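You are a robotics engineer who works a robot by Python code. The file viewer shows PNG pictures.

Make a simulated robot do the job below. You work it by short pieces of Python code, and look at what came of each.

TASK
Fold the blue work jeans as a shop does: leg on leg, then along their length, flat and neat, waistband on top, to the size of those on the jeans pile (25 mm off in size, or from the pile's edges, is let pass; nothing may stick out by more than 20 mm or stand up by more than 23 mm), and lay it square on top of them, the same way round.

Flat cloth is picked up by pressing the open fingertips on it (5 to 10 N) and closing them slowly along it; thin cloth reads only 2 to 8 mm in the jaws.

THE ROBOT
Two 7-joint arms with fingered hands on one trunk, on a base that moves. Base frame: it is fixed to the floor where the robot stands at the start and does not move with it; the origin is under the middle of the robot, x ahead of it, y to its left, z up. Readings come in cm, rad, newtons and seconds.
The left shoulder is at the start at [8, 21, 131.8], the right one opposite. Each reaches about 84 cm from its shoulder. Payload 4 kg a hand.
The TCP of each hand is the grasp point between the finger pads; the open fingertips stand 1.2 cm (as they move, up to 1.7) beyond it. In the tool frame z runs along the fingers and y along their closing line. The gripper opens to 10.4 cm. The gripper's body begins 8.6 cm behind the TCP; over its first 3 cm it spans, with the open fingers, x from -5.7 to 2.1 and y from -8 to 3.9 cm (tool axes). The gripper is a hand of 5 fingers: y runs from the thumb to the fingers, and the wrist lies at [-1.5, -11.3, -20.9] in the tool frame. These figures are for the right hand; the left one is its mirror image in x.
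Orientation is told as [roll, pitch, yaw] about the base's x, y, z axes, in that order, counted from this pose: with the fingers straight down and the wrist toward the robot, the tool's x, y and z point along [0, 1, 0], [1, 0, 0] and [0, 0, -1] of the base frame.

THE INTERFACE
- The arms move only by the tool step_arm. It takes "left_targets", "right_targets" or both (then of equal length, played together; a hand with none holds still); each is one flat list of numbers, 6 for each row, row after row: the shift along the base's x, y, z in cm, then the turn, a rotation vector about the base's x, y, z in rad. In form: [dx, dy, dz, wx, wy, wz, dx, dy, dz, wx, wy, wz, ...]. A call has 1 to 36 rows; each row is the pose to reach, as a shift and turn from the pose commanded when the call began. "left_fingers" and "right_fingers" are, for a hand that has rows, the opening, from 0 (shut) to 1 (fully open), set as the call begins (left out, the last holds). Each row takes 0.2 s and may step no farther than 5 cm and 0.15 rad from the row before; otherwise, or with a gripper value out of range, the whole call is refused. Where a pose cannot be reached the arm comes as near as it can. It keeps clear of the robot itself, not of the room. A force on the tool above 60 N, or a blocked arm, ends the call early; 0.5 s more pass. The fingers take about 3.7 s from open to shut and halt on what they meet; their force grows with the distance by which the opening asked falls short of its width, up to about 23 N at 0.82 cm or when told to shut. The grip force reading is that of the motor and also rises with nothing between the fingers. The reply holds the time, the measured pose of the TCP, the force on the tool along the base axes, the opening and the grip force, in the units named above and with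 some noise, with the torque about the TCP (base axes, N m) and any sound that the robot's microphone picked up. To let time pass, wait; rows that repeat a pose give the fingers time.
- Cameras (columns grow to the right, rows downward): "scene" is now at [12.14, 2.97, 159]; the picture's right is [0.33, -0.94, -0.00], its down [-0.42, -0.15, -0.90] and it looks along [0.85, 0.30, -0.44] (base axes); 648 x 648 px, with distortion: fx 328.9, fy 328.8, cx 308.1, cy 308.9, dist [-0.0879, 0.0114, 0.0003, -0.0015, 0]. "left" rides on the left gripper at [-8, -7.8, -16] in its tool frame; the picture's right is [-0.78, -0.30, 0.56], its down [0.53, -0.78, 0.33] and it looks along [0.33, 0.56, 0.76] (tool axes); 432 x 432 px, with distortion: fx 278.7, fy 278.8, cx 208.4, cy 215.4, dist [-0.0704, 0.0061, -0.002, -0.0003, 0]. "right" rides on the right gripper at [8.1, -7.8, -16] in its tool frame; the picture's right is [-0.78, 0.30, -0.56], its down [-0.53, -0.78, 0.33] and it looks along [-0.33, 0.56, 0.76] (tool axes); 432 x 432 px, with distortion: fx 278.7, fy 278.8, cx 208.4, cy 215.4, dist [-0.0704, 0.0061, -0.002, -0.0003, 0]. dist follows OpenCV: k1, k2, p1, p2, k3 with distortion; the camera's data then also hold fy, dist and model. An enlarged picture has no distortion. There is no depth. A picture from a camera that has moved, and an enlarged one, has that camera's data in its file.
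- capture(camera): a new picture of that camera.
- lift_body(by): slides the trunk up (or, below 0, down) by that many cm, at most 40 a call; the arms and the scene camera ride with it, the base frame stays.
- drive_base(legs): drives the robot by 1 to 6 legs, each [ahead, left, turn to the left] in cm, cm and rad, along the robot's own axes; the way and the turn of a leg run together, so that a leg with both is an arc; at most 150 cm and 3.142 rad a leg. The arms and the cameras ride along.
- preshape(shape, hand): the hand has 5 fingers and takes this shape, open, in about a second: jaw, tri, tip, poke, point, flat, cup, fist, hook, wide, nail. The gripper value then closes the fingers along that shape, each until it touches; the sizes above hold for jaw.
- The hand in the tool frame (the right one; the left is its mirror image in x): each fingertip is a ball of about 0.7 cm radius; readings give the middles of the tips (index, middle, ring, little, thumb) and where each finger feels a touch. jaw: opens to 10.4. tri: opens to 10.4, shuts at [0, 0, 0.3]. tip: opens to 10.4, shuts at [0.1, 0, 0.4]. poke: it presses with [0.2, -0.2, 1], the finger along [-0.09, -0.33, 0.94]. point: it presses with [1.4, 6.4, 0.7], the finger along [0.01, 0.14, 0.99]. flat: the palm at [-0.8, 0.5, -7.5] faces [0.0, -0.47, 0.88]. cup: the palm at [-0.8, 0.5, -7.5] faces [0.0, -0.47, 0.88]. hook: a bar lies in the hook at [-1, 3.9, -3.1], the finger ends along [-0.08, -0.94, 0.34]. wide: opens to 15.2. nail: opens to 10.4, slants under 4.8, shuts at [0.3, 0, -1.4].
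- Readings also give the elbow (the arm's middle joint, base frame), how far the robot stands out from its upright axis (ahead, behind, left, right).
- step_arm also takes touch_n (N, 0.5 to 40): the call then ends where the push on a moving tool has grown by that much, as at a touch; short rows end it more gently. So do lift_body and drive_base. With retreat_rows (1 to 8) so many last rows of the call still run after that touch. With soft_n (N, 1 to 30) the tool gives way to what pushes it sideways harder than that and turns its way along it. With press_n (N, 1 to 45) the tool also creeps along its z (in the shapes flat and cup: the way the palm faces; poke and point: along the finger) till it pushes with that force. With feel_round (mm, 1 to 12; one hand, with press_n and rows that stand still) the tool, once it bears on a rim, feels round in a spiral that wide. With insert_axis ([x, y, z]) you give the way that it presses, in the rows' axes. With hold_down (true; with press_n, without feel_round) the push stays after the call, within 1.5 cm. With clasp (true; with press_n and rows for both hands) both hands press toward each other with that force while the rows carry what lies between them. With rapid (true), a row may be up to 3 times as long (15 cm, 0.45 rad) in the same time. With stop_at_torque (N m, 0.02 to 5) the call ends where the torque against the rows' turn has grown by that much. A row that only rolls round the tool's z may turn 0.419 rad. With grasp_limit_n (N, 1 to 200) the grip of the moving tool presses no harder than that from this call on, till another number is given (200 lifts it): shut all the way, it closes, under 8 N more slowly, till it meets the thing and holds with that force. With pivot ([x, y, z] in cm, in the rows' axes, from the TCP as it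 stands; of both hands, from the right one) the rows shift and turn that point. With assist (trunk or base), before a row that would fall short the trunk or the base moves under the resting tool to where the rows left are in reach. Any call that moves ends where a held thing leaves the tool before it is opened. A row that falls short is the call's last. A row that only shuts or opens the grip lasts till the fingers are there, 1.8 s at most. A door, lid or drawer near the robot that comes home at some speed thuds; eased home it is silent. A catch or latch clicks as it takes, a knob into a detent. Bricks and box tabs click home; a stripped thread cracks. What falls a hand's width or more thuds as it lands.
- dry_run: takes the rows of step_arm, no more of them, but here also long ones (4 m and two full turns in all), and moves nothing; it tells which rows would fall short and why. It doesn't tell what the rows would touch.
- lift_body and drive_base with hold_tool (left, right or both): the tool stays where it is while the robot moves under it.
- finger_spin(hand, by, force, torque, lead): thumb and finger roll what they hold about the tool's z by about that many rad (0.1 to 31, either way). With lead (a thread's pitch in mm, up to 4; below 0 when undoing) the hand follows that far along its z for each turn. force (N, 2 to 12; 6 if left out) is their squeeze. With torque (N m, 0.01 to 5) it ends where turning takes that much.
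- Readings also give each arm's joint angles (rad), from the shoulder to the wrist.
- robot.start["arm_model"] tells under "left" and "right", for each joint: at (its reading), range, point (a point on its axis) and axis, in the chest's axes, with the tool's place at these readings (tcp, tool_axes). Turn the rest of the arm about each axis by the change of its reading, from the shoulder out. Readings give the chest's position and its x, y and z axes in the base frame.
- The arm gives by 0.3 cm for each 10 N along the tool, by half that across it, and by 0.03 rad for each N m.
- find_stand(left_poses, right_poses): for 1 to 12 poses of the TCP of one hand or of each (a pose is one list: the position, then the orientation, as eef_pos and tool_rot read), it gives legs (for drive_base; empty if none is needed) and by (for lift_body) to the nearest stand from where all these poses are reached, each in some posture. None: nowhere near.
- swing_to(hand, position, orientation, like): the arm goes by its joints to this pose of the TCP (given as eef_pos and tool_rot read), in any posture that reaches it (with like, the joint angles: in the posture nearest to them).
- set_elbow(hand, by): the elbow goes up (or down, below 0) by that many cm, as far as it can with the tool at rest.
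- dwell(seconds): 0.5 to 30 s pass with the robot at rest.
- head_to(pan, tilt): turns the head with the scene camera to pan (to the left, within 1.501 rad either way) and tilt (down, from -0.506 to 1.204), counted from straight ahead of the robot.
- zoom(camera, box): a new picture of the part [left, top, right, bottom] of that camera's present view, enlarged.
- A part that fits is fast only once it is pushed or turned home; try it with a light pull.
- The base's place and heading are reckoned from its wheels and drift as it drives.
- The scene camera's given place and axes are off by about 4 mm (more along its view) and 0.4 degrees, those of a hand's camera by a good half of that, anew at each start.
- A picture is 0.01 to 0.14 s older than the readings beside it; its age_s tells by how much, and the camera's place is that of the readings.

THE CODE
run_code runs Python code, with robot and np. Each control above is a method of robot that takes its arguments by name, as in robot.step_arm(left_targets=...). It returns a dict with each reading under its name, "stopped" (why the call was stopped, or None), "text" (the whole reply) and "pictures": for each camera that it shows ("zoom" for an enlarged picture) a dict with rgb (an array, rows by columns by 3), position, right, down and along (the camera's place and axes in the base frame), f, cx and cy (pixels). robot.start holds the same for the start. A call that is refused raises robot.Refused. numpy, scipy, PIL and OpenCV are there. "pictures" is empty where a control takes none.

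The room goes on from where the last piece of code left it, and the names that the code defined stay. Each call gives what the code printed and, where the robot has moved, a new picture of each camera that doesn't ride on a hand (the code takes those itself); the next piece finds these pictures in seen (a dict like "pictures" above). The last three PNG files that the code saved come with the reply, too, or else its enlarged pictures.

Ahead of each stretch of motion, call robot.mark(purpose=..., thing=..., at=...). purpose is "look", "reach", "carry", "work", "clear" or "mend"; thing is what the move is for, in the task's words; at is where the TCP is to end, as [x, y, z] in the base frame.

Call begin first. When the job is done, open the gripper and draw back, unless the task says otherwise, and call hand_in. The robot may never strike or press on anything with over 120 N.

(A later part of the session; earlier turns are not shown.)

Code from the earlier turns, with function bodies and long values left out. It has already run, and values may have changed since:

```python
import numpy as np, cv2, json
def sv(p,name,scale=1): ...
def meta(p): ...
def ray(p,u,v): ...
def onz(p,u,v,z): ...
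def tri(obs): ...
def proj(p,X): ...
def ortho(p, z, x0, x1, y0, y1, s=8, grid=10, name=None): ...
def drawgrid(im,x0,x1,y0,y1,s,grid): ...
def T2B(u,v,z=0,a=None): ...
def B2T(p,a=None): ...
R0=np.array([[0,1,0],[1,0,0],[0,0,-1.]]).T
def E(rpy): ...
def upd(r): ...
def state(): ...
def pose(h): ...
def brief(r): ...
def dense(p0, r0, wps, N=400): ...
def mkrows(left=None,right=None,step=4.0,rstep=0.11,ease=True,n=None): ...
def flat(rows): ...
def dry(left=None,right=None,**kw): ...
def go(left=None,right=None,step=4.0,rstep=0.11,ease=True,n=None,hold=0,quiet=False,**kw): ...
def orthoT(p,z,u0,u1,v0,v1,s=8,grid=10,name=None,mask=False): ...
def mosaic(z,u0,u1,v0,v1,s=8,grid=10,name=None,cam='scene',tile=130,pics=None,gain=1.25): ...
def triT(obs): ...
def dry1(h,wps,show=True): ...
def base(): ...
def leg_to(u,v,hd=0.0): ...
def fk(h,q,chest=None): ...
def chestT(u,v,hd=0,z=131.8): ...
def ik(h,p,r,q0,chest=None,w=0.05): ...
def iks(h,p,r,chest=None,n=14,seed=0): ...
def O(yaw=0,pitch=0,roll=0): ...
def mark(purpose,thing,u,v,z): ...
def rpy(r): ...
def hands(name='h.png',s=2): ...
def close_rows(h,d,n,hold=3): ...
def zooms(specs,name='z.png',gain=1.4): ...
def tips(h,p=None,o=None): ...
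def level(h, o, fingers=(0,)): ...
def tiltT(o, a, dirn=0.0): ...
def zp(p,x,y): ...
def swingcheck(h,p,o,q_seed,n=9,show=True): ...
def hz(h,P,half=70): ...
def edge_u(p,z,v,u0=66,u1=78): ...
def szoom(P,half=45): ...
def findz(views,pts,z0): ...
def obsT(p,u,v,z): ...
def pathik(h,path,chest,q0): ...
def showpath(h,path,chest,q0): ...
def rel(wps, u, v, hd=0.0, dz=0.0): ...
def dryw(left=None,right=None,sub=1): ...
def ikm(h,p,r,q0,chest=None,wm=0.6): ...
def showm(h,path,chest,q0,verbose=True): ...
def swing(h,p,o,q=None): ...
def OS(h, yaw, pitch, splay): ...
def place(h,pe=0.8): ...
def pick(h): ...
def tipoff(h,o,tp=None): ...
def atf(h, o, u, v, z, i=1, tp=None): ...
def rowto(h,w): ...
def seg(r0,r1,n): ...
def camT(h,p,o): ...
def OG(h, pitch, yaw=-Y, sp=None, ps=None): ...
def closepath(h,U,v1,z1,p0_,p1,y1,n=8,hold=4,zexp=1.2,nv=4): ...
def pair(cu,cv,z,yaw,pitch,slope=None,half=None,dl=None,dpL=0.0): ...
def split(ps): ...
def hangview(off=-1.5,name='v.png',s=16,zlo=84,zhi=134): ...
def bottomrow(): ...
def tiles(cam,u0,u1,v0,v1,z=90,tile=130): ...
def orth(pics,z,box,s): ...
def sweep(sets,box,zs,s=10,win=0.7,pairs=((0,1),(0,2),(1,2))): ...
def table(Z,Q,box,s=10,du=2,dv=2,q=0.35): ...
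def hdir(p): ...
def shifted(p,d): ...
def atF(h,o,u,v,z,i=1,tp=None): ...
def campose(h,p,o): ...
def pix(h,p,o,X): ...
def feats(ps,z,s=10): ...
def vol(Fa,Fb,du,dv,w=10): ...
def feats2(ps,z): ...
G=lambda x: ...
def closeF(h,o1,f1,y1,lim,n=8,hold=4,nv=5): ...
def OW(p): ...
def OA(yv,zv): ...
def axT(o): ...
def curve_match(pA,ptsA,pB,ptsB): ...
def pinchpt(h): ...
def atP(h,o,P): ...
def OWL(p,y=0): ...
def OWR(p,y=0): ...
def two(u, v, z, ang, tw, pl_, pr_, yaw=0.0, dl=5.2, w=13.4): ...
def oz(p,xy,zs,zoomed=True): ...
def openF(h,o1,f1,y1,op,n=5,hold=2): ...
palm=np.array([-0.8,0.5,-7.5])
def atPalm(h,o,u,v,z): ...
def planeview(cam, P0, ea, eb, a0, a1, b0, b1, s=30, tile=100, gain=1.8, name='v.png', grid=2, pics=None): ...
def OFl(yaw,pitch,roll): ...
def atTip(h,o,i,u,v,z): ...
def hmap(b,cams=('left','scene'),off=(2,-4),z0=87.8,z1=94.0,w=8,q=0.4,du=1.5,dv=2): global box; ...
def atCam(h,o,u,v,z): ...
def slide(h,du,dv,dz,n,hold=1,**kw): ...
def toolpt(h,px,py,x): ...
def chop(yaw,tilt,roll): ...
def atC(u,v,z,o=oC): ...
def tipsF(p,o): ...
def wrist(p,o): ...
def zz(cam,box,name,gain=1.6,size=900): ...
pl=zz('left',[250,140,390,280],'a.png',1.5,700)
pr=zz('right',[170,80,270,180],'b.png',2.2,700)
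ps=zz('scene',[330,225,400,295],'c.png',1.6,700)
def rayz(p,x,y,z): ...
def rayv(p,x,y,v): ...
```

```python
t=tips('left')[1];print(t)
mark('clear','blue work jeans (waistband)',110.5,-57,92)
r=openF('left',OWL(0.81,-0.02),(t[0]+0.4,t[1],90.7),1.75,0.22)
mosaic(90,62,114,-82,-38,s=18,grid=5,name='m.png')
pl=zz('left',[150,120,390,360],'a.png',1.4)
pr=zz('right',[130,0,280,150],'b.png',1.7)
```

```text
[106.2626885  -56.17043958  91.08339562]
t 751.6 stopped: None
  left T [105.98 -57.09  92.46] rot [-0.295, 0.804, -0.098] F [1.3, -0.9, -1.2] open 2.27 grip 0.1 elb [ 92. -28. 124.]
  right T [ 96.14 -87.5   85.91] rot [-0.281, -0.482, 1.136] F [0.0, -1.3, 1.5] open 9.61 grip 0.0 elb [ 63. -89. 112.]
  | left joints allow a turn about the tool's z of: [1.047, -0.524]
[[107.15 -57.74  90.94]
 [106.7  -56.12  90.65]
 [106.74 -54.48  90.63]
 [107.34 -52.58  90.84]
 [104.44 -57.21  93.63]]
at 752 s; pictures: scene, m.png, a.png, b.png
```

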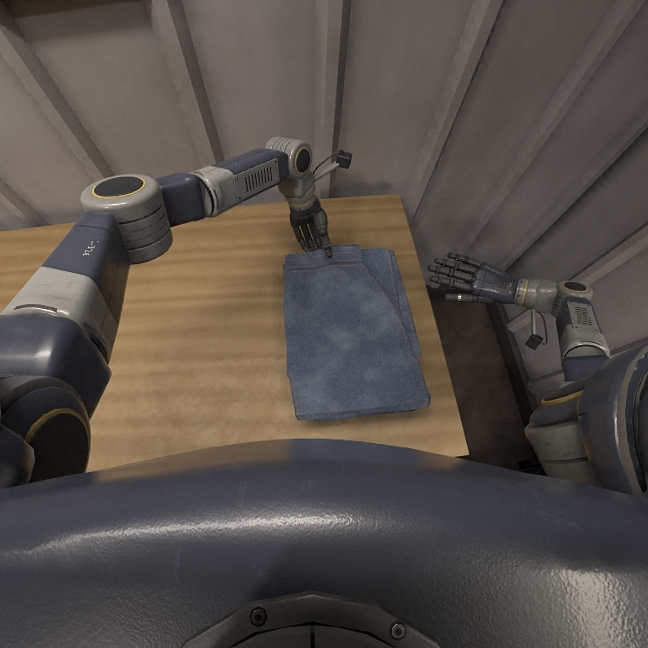

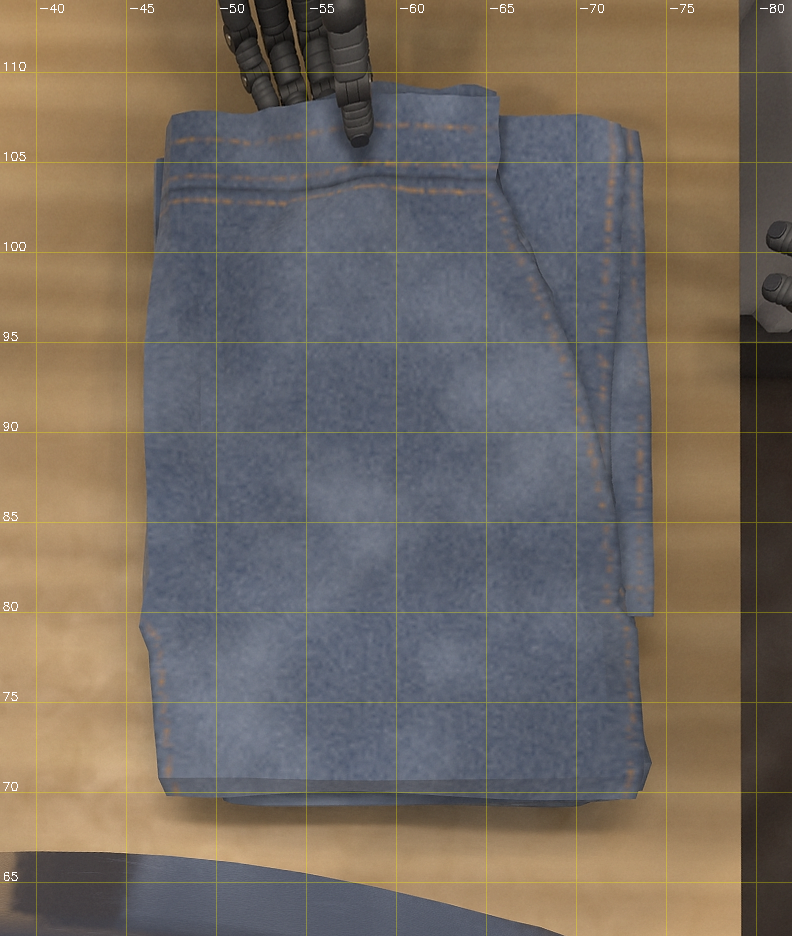

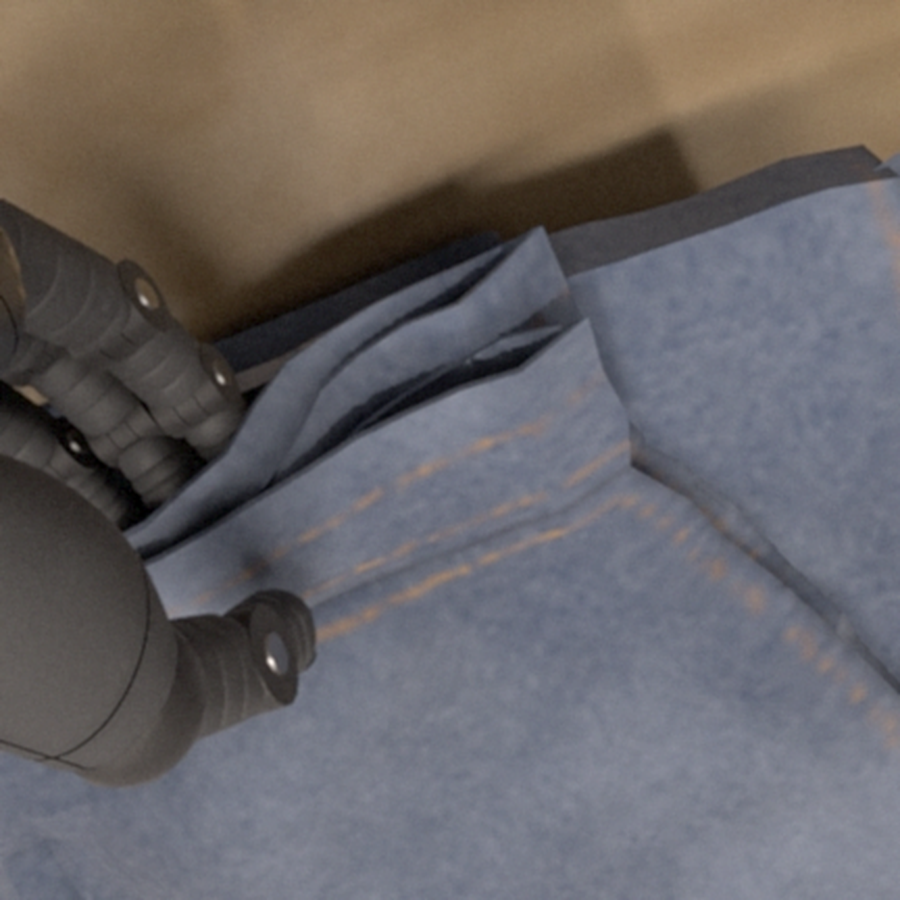

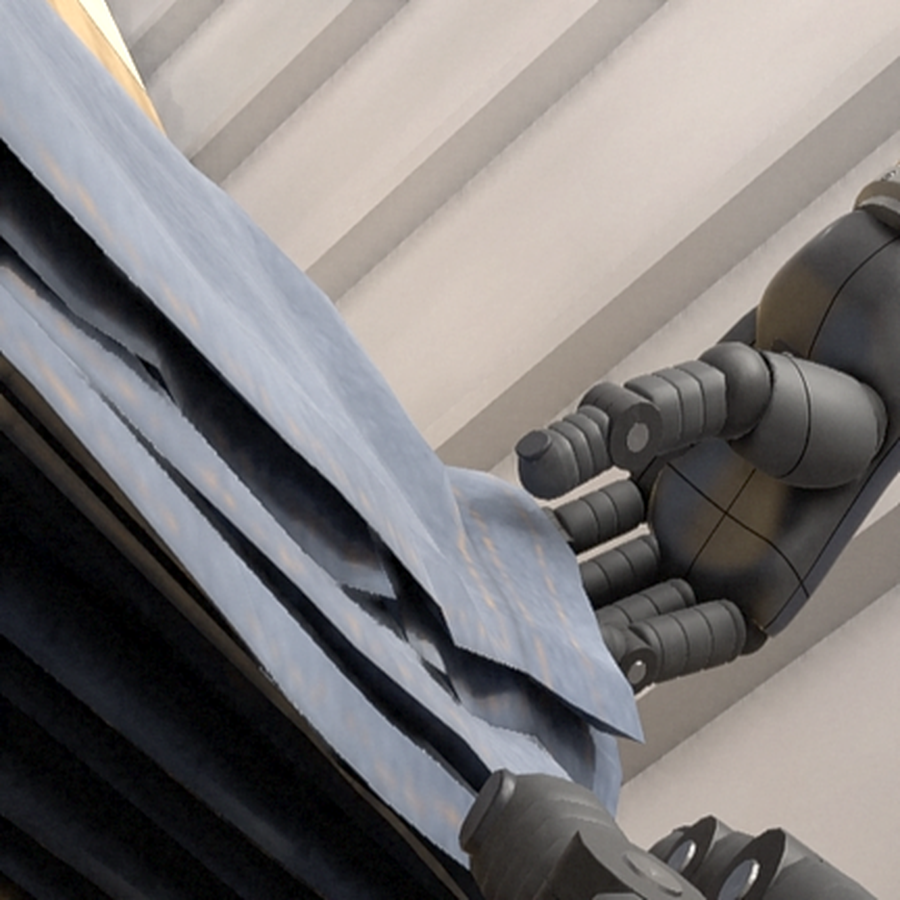

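```python
W=[atTip('left',OWL(0.77,-0.02),1,108.6,-56.1,90.6),atTip('left',OWL(0.70,-0.02),1,110.8,-56.0,90.6)]
for w in W: print(B2T(w[0]).round(1),tips('left',*w).round(1).tolist())
d=dryw(left=W);print(d)
if 'every row' in d:
    r=go(left=W,step=0.8,rstep=0.1,hold=2)
    mosaic(90,62,114,-82,-38,s=18,grid=5,name='m.png')
    pl=zz('left',[120,120,400,400],'a.png',1.4)
    _=planeview('right',(0,-60,0),(1,0,0),(0,0,1),86,114,84,98,s=36,name='v.png',grid=1)
```

```text
[107.8 -57.1  92.4] [[109.0, -57.7, 90.9], [108.6, -56.1, 90.6], [108.6, -54.5, 90.6], [109.2, -52.6, 90.8], [106.2, -57.2, 93.5]]
[109.9 -57.   92.3] [[111.2, -57.6, 90.9], [110.8, -56.0, 90.6], [110.8, -54.4, 90.6], [111.4, -52.5, 90.8], [108.3, -57.1, 93.3]]
every row is in reach
t 753.5 stopped: None
  left T [109.84 -56.94  92.34] rot [-0.304, 0.707, -0.105] F [0.2, -1.3, -0.7] open 2.27 grip 0.1 elb [ 92. -30. 124.]
  right T [ 96.14 -87.5   85.91] rot [-0.281, -0.482, 1.136] F [0.0, -1.1, 1.5] open 9.61 grip 0.0 elb [ 63. -89. 112.]
  | left joints allow a turn about the tool's z of: [0.873, -0.349]
at 754 s; pictures: scene, m.png, a.png, v.png
```

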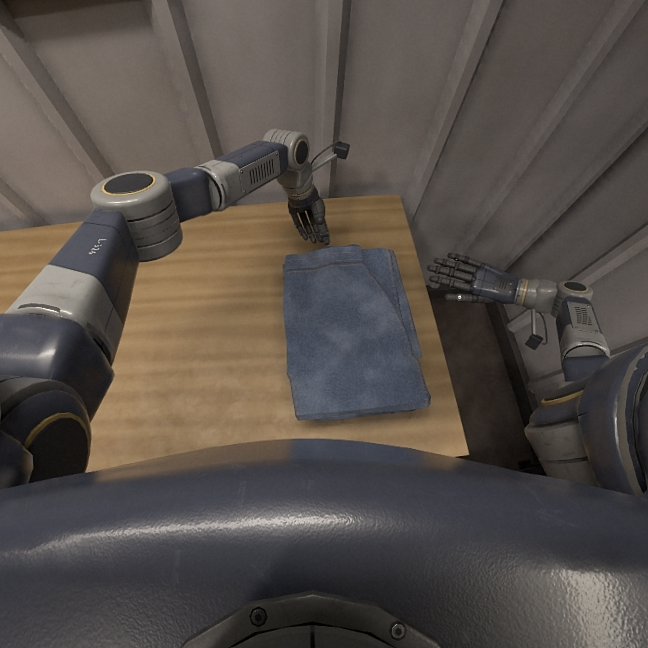

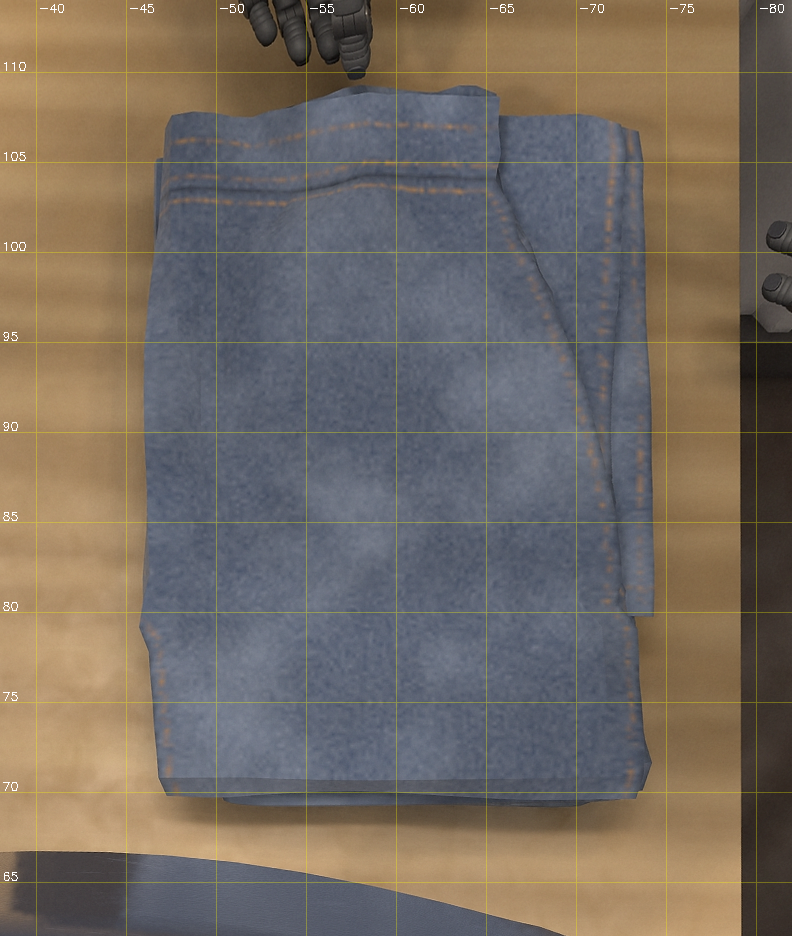

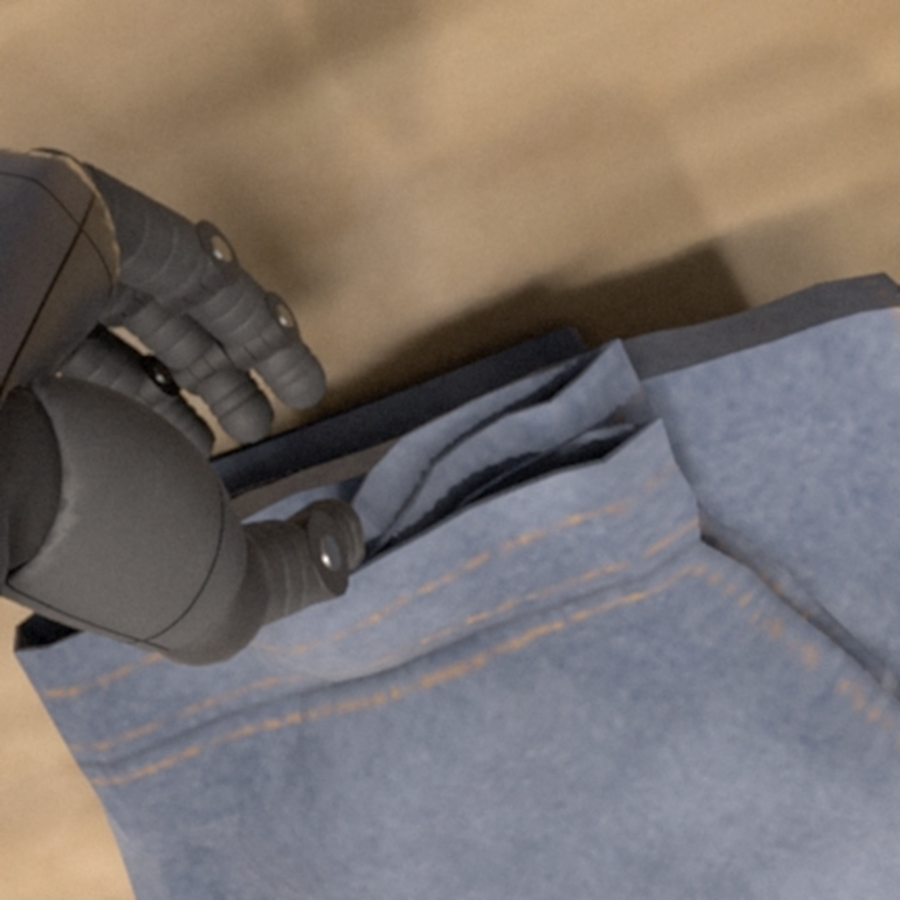

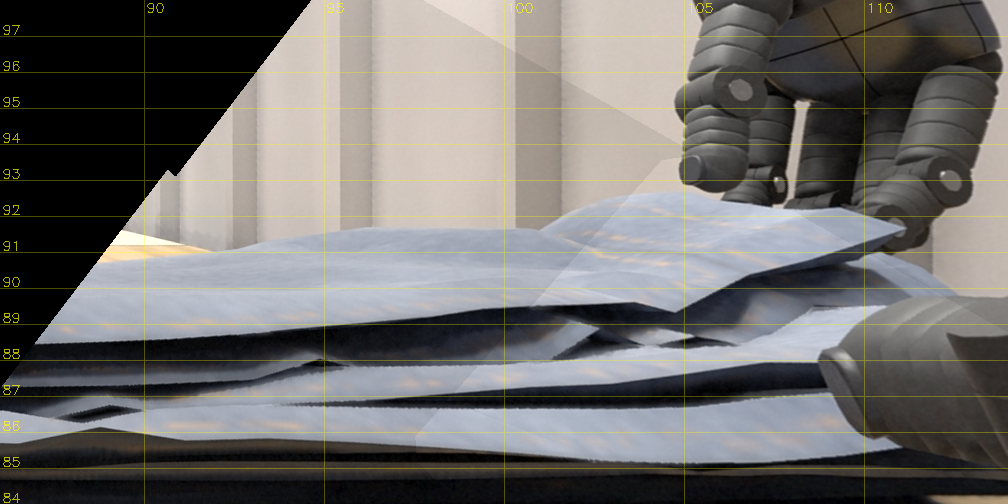

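```python
Z,Cc=hmap((94,110,-70,-45),cams=('left','scene'),off=(2,-4),z0=87.8,z1=95,du=1.0,dv=2)
_=planeview('left',(107.5,0,0),(0,-1,0),(0,0,1),44,76,82,96,s=32,name='v.png',grid=1,gain=1.9)
pr=zz('right',[130,0,280,150],'b.png',1.7)
pl=zz('left',[200,180,340,320],'a.png',1.7)
```

```text
u\v   -47   -49   -51   -53   -55   -57   -59   -61   -63   -65   -67
  108     .     .     .     .     .     .     .     .  90.6     .     .
  107     .     .     .     .     .  92.7  92.7  92.3  92.2  87.8     .
  106     .     .     .     .  92.8  92.9  92.9  92.3  92.3  91.8  90.2
  105     .  90.3  90.2     .  93.0  88.1  93.9  87.8  87.8  91.5  90.2
  104     .  90.3  90.1  90.1  88.2  88.1  91.3  91.2     .  90.9  90.0
  103     .  90.1  90.1  90.1  88.3     .  91.2  91.1  91.1  90.8  89.8
  102     .     .  90.0  90.1     .     .  91.1     .  93.4  90.7  89.7
  101     .     .  89.9  90.5  91.3  91.3     .  90.6     .  90.7  89.6
  100     .     .     .     .  91.3  91.3     .  90.6  90.7  90.3  90.0
   99     .  88.1     .     .  91.2     .  90.7  90.6  90.7  90.5  90.0
   98     .     .     .     .  91.2  90.7  90.6  90.6  90.6  90.6  90.4
   97     .     .     .     .  90.8  90.7  90.6  90.6  90.5  90.7  90.6
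   96     .     .     .  90.8  90.7  90.6  90.5  90.5  90.4  90.6  90.7
at 754 s; pictures: v.png, b.png, a.png
```

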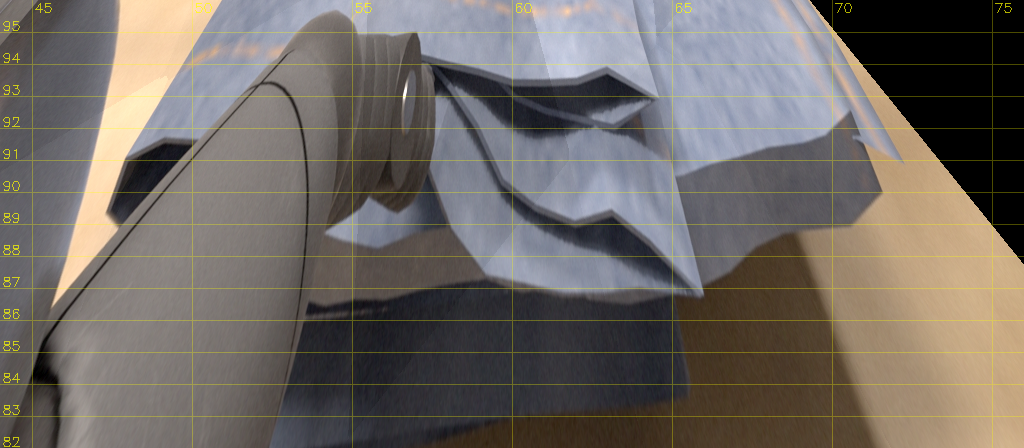

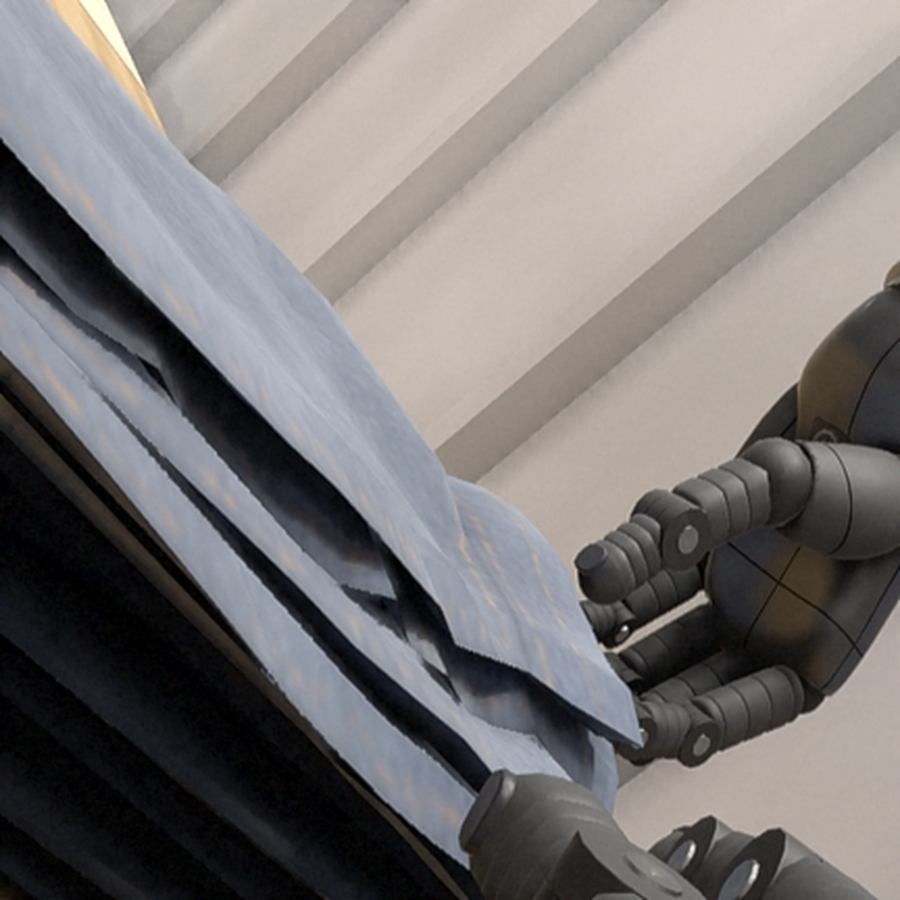

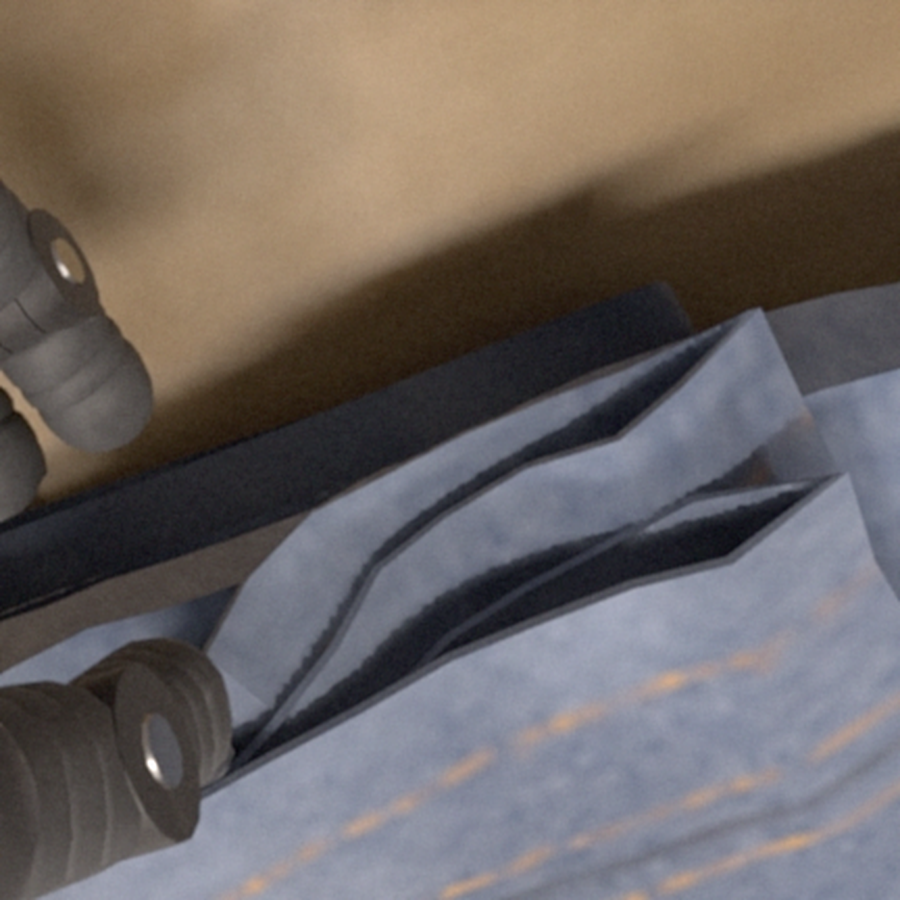

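```python
p,o=pose('left')
W=[(p+T2B(0,2,2.0),o),(T2B(109.5,-42,95.5),OWL(0.68,-0.02))]
d=dryw(left=W);print(d)
if 'every row' in d:
    mark('clear','blue work jeans (waistband)',109.5,-42,95.5)
    r=go(left=W,step=2.5,rstep=0.1,hold=1)
    Z,Cc=hmap((94,110,-70,-45),cams=('left','scene'),off=(2,-4),z0=87.8,z1=95,du=1.0,dv=2)
    _=planeview('left',(107.2,0,0),(0,-1,0),(0,0,1),44,72,82,98,s=36,name='v.png',grid=1,gain=1.9)
    hands()
```

```text
every row is in reach
t 755.7 stopped: None
  left T [109.48 -41.99  95.48] rot [-0.304, 0.675, -0.099] F [2.1, -2.4, 0.1] open 2.27 grip 0.0 elb [ 90. -15. 126.]
  right T [ 96.13 -87.45  85.93] rot [-0.281, -0.48, 1.136] F [0.0, -1.3, 1.5] open 9.61 grip 0.1 elb [ 64. -89. 112.]
  | left joints allow a turn about the tool's z of: [1.222, -1.047]
  u\v   -47   -49   -51   -53   -55   -57   -59   -61   -63   -65   -67
  108     .     .     .     .     .     .     .     .     .     .     .
  107     .     .     .     .     .     .     .     .     .     .     .
  106     .     .  90.3     .  92.5     .     .     .     .     .     .
  105     .  90.4  90.2     .  93.1  87.8  88.0     .     .     .     .
  104     .  90.3  90.1  90.2  90.7  87.8  88.0     .     .     .     .
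  103     .  90.2  90.1  90.2  90.7  91.1  88.0     .     .     .     .
  102  89.9  90.0  90.0  90.3     .  91.1  88.0     .     .     .     .
  101  89.9  89.9  89.9  91.1  91.2  91.4  87.9     .     .     .     .
  100     .     .  90.5  91.2  91.3     .     .     .     .     .     .
   99     .     .     .  91.2  91.3     .     .     .     .     .     .
   98  89.2     .  90.0  91.1  91.2  91.5     .     .     .     .     .
   97  89.3     .     .  90.8  90.9     .     .     .     .     .     .
   96     .     .     .  90.8  90.8     .     .     .     .     .     .
at 756 s; pictures: scene, v.png, h.png
```

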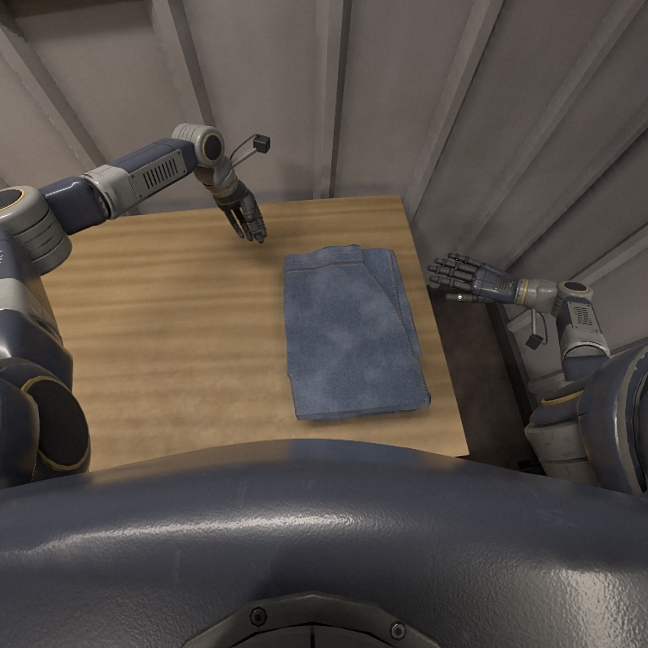

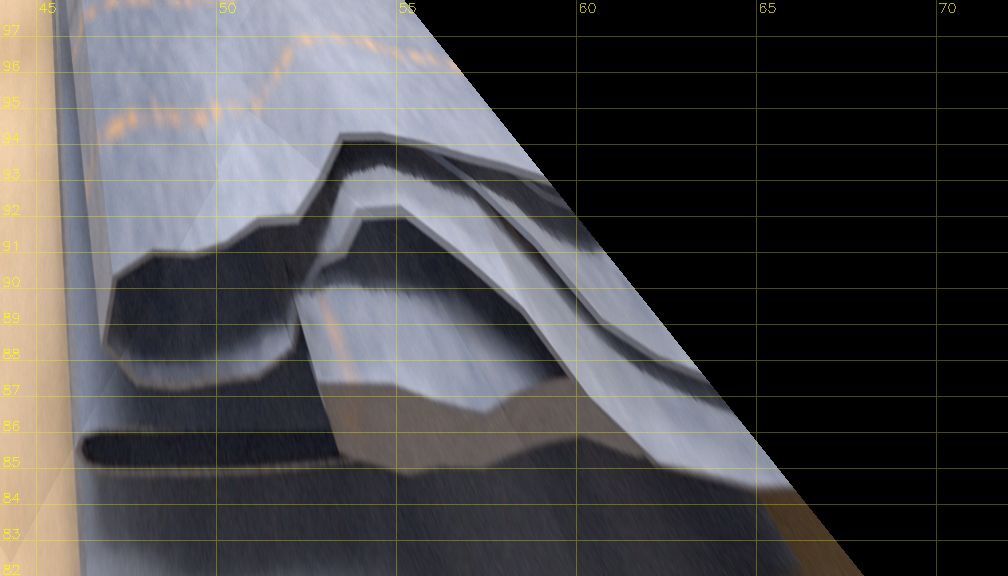

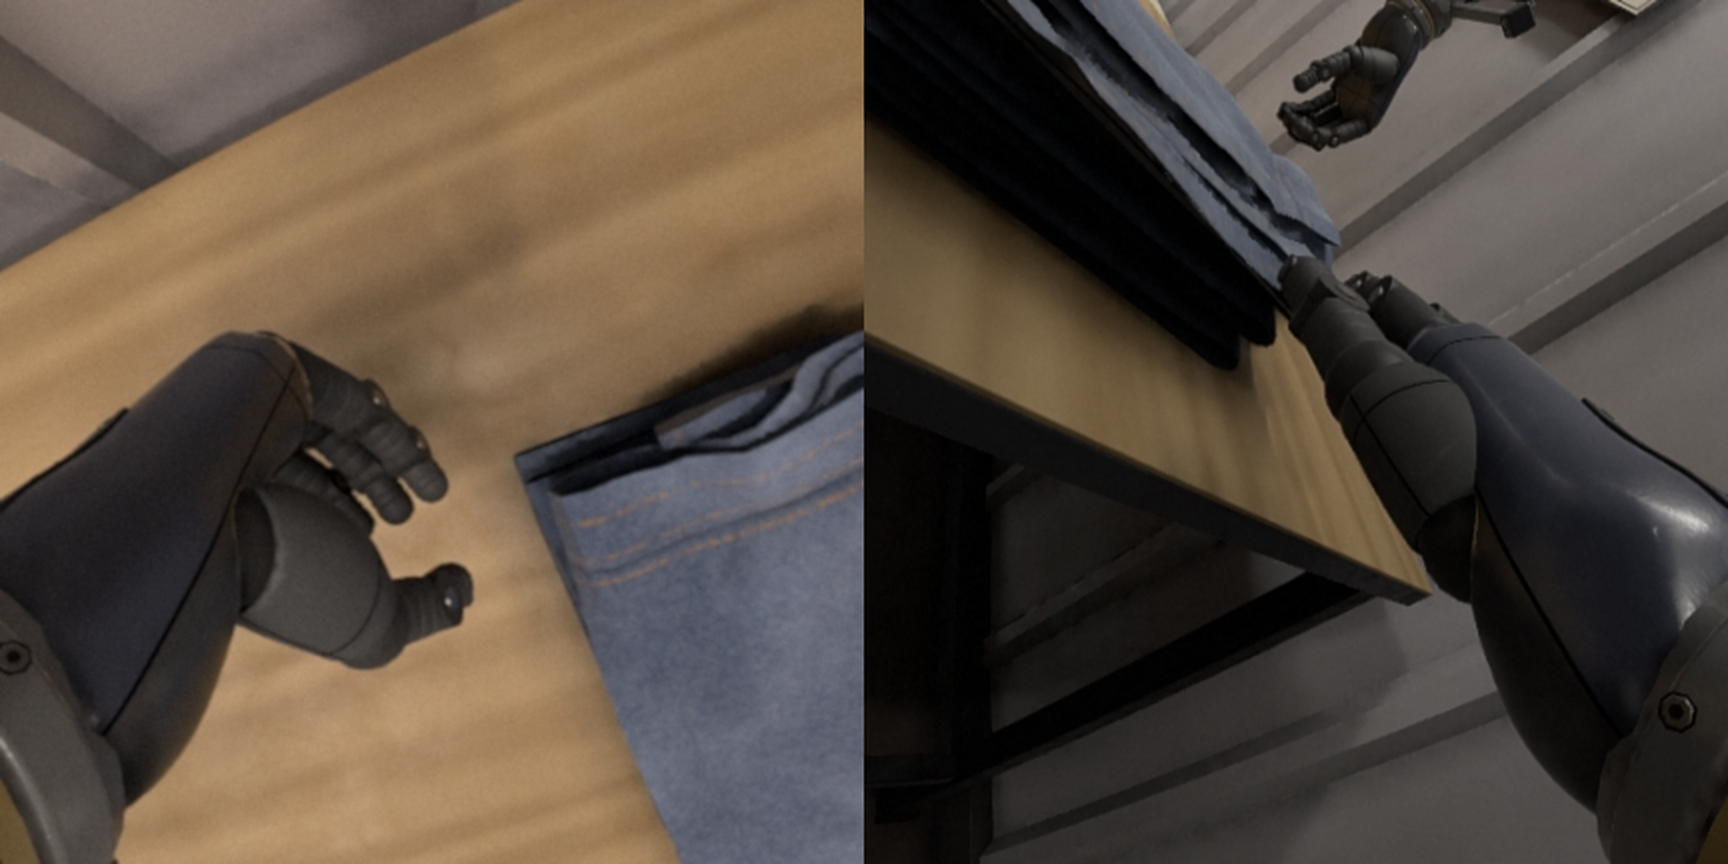

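```python
oP=OFl(1.5,-0.48,0.0)
wf=atTip('right',oP,1,104.3,-53.5,90.4)
print(tips('right',*wf).round(1).tolist(),'palm',B2T(wf[0]+oP.as_matrix()@R0@palm).round(1),'cam',B2T(wf[0]+oP.as_matrix()@R0@np.array([8.1,-7.8,-16])).round(1))
W=[atTip('right',OFl(1.25,-0.47,-0.15),1,101,-73,96.0),atTip('right',OFl(1.45,-0.47,-0.03),1,103.6,-60,96.2),atTip('right',oP,1,104.3,-54.5,95.0)]
d=dryw(right=W+[wf]);print(d)
if 'every row' in d:
    mark('work','blue work jeans (press the waistband flat)',*B2T(wf[0]))
    r=go(right=W,step=3.0,rstep=0.1,hold=1)
    print(tips('right').round(1))
    _=planeview('left',(107.2,0,0),(0,-1,0),(0,0,1),44,72,82,98,s=36,name='v.png',grid=1,gain=1.9)
    mosaic(90,62,114,-82,-38,s=18,grid=5,name='m.png')
```

```text
[[102.0, -54.5, 90.4], [104.3, -53.5, 90.4], [106.5, -54.5, 90.3], [108.5, -57.4, 90.3], [98.7, -58.7, 90.5]] palm [103.2 -65.   90.6] cam [ 93.6 -75.6  94.3]
every row is in reach
t 758.4 stopped: None
  left T [109.52 -41.93  95.51] rot [-0.304, 0.675, -0.099] F [1.2, -2.0, -0.2] open 2.27 grip 0.0 elb [ 90. -15. 126.]
  right T [102.63 -62.82  88.37] rot [-0.004, -0.482, 1.395] F [-1.3, -2.6, 1.1] open 9.61 grip 0.1 elb [ 74. -84. 112.]
  | right joints allow a turn about the tool's z of: [4.712, -0.873]
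[[102.  -55.4  95. ]
 [104.2 -54.4  95.1]
 [106.4 -55.5  95. ]
 [108.4 -58.3  95. ]
 [ 98.7 -59.7  95.2]]
at 758 s; pictures: scene, v.png, m.png
```

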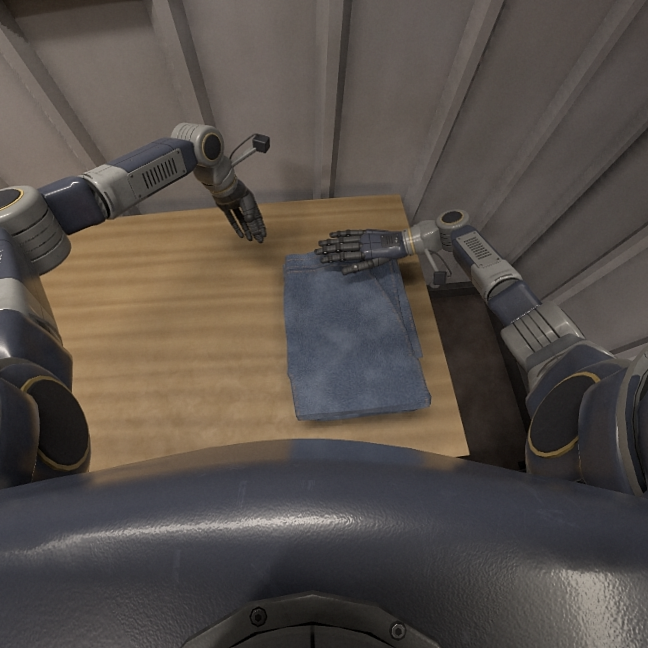

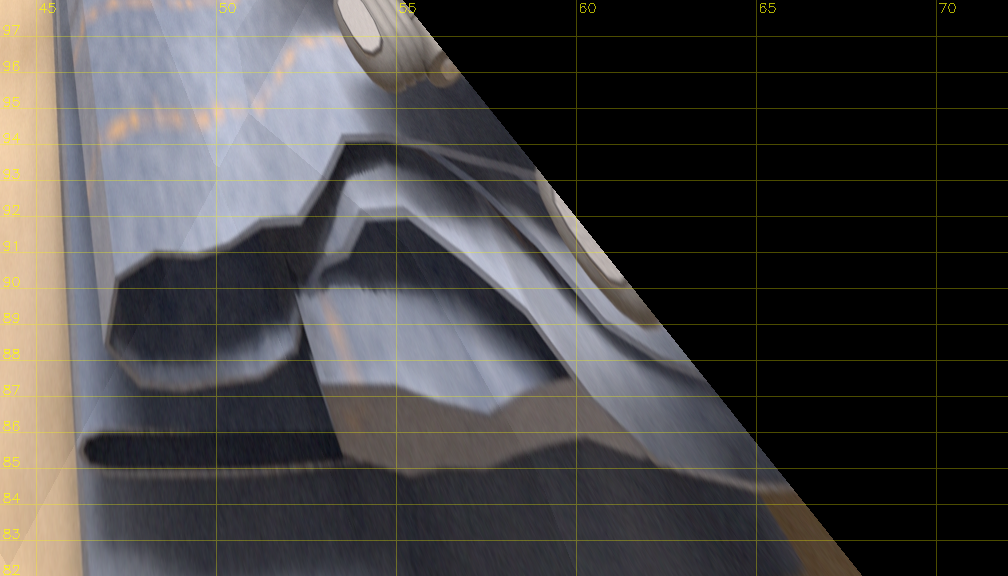

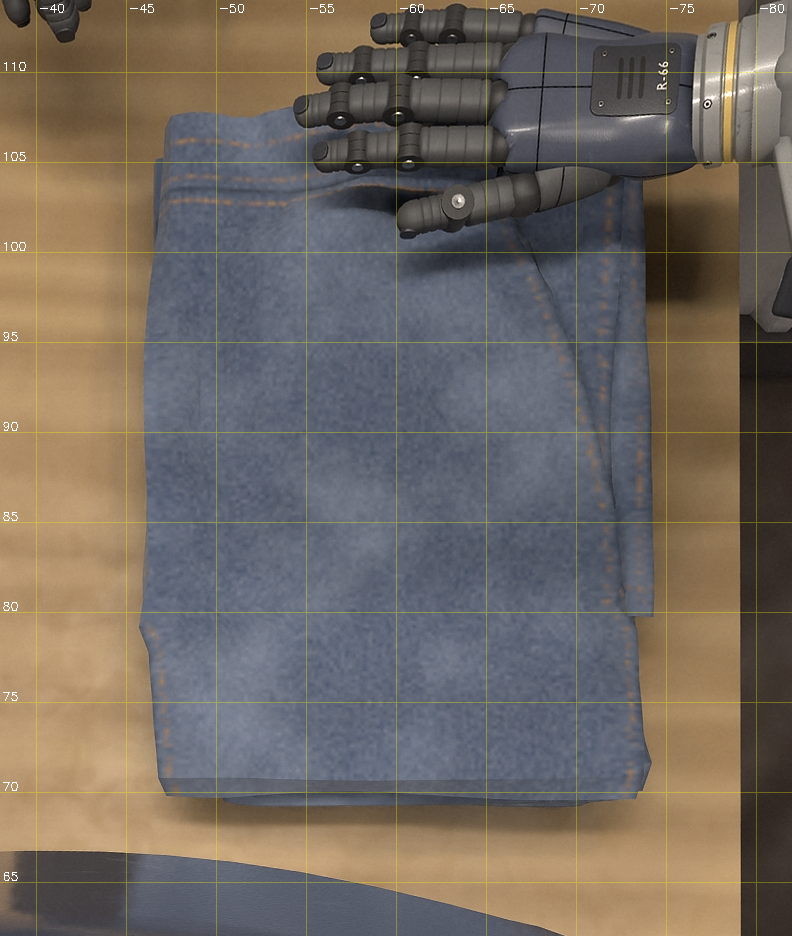

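```python
rows=[np.r_[T2B(du,dv,dz),0,0,0] for du,dv,dz in [(0,1.4,-0.4),(0,2.6,-0.9),(0,2.5,-1.5),(0,2.1,-2.1),(0,1.7,-2.7),(0,1.4,-3.3),(0,1.2,-3.9),(0,1.1,-4.4),(0,1.1,-4.8),(0,1.1,-5.1),(0,1.1,-5.1)]]
r=upd(robot.step_arm(right_targets=np.round(rows,4).ravel().tolist(),touch_n=7));brief(r);print(tips('right').round(2))
_=planeview('left',(107.2,0,0),(0,-1,0),(0,0,1),44,72,82,98,s=36,name='v.png',grid=1,gain=1.9)
mosaic(90,62,114,-82,-38,s=18,grid=5,name='m.png')
```

```text
t 762.3 stopped: stopped in row 11 (right hand): the force on the tool changed by as much as was asked; the commanded pose now lies on the row's line, as far along as the tool got
  left T [109.5  -41.91  95.5 ] rot [-0.306, 0.675, -0.1] F [1.2, -2.0, -0.2] open 2.27 grip 0.1 elb [ 90. -15. 126.]
  right T [102.77 -61.63  83.63] rot [-0.007, -0.489, 1.396] F [-1.4, 1.5, 2.4] open 0.0 grip 0.0 elb [ 77. -81. 112.]
  | right joints allow a turn about the tool's z of: [1.222, -0.175]
  | stopped in row 11 (right hand): the force on the tool changed by as much as was asked; the commanded pose now lies on the row's line, as far along as the tool got
[[102.08 -54.26  90.35]
 [104.36 -53.29  90.39]
 [106.54 -54.45  91.1 ]
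 [108.53 -57.14  90.27]
 [ 98.81 -58.53  90.42]]
at 763 s; pictures: scene, v.png, m.png
```

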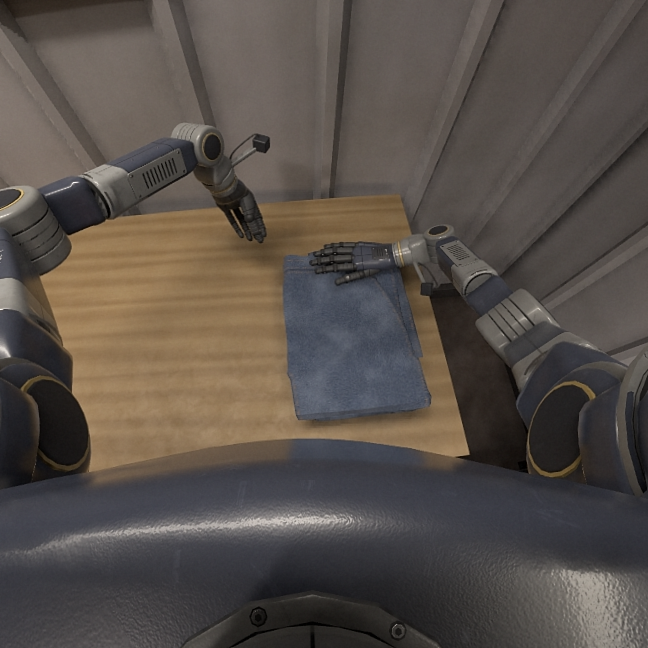

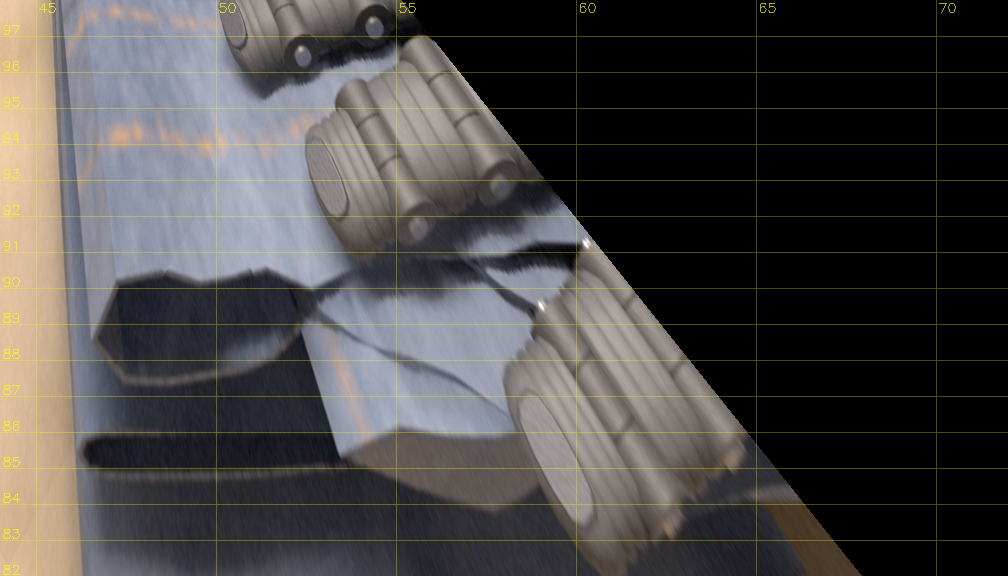

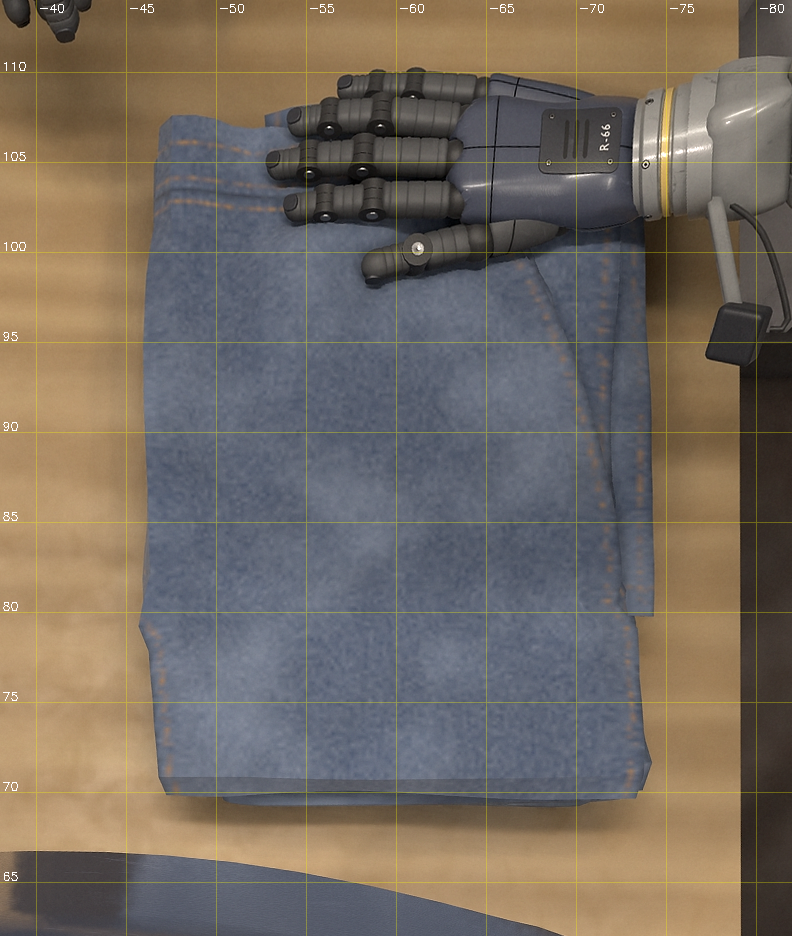

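```python
rows=[np.r_[T2B(du,dv,dz),0,0,0] for du,dv,dz in [(0,0,0.5),(0,0,1.0),(0,0,1.6),(0,-0.1,2.4),(0,-0.5,3.4),(0,-1.5,4.4),(0,-3,5.0),(0,-3,5.0)]]
r=upd(robot.step_arm(right_targets=np.round(rows,4).ravel().tolist()));brief(r);print(tips('right').round(2))
_=planeview('left',(107.2,0,0),(0,-1,0),(0,0,1),44,72,82,98,s=36,name='v.png',grid=1,gain=1.9)
Z,Cc=hmap((94,110,-62,-45),cams=('left','scene'),off=(2,-4),z0=87.8,z1=95,du=1.0,dv=2)
hands()
```

```text
t 764.4 stopped: None
  left T [109.53 -41.95  95.5 ] rot [-0.304, 0.675, -0.1] F [1.2, -1.9, -0.1] open 2.27 grip 0.0 elb [ 90. -15. 126.]
  right T [102.75 -64.69  88.54] rot [-0.005, -0.489, 1.395] F [-1.3, 0.2, 0.1] open 0.0 grip 0.0 elb [ 74. -84. 112.]
  | right joints allow a turn about the tool's z of: [4.712, -0.698]
[[102.05 -57.17  95.2 ]
 [104.35 -56.35  95.29]
 [106.52 -57.47  95.33]
 [108.53 -60.2   95.17]
 [ 98.8  -61.59  95.34]]
  u\v   -47   -49   -51   -53   -55   -57   -59
  108     .     .     .     .     .     .     .
  107     .     .  90.0     .     .     .     .
  106     .     .  90.1  90.9  91.5     .     .
  105     .  90.1  89.9     .  91.3  88.6  88.6
  104  90.1  90.1  89.8  89.8  93.1  88.6  88.8
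  103  90.0  90.0  89.7  89.8  93.2  90.7  88.8
  102     .  89.8  89.6  89.8     .  91.2  88.7
  101  89.4  89.6  89.5  90.9  91.0  91.2     .
  100  89.2     .  89.6  90.9  91.1     .     .
   99  89.1  89.0  89.6  90.9  91.0     .     .
   98  89.2  89.0     .  90.8  90.9     .     .
   97  89.3  89.0     .  90.7  90.7     .     .
   96  89.3  89.0     .  90.7  90.6     .     .
at 764 s; pictures: scene, v.png, h.png
```

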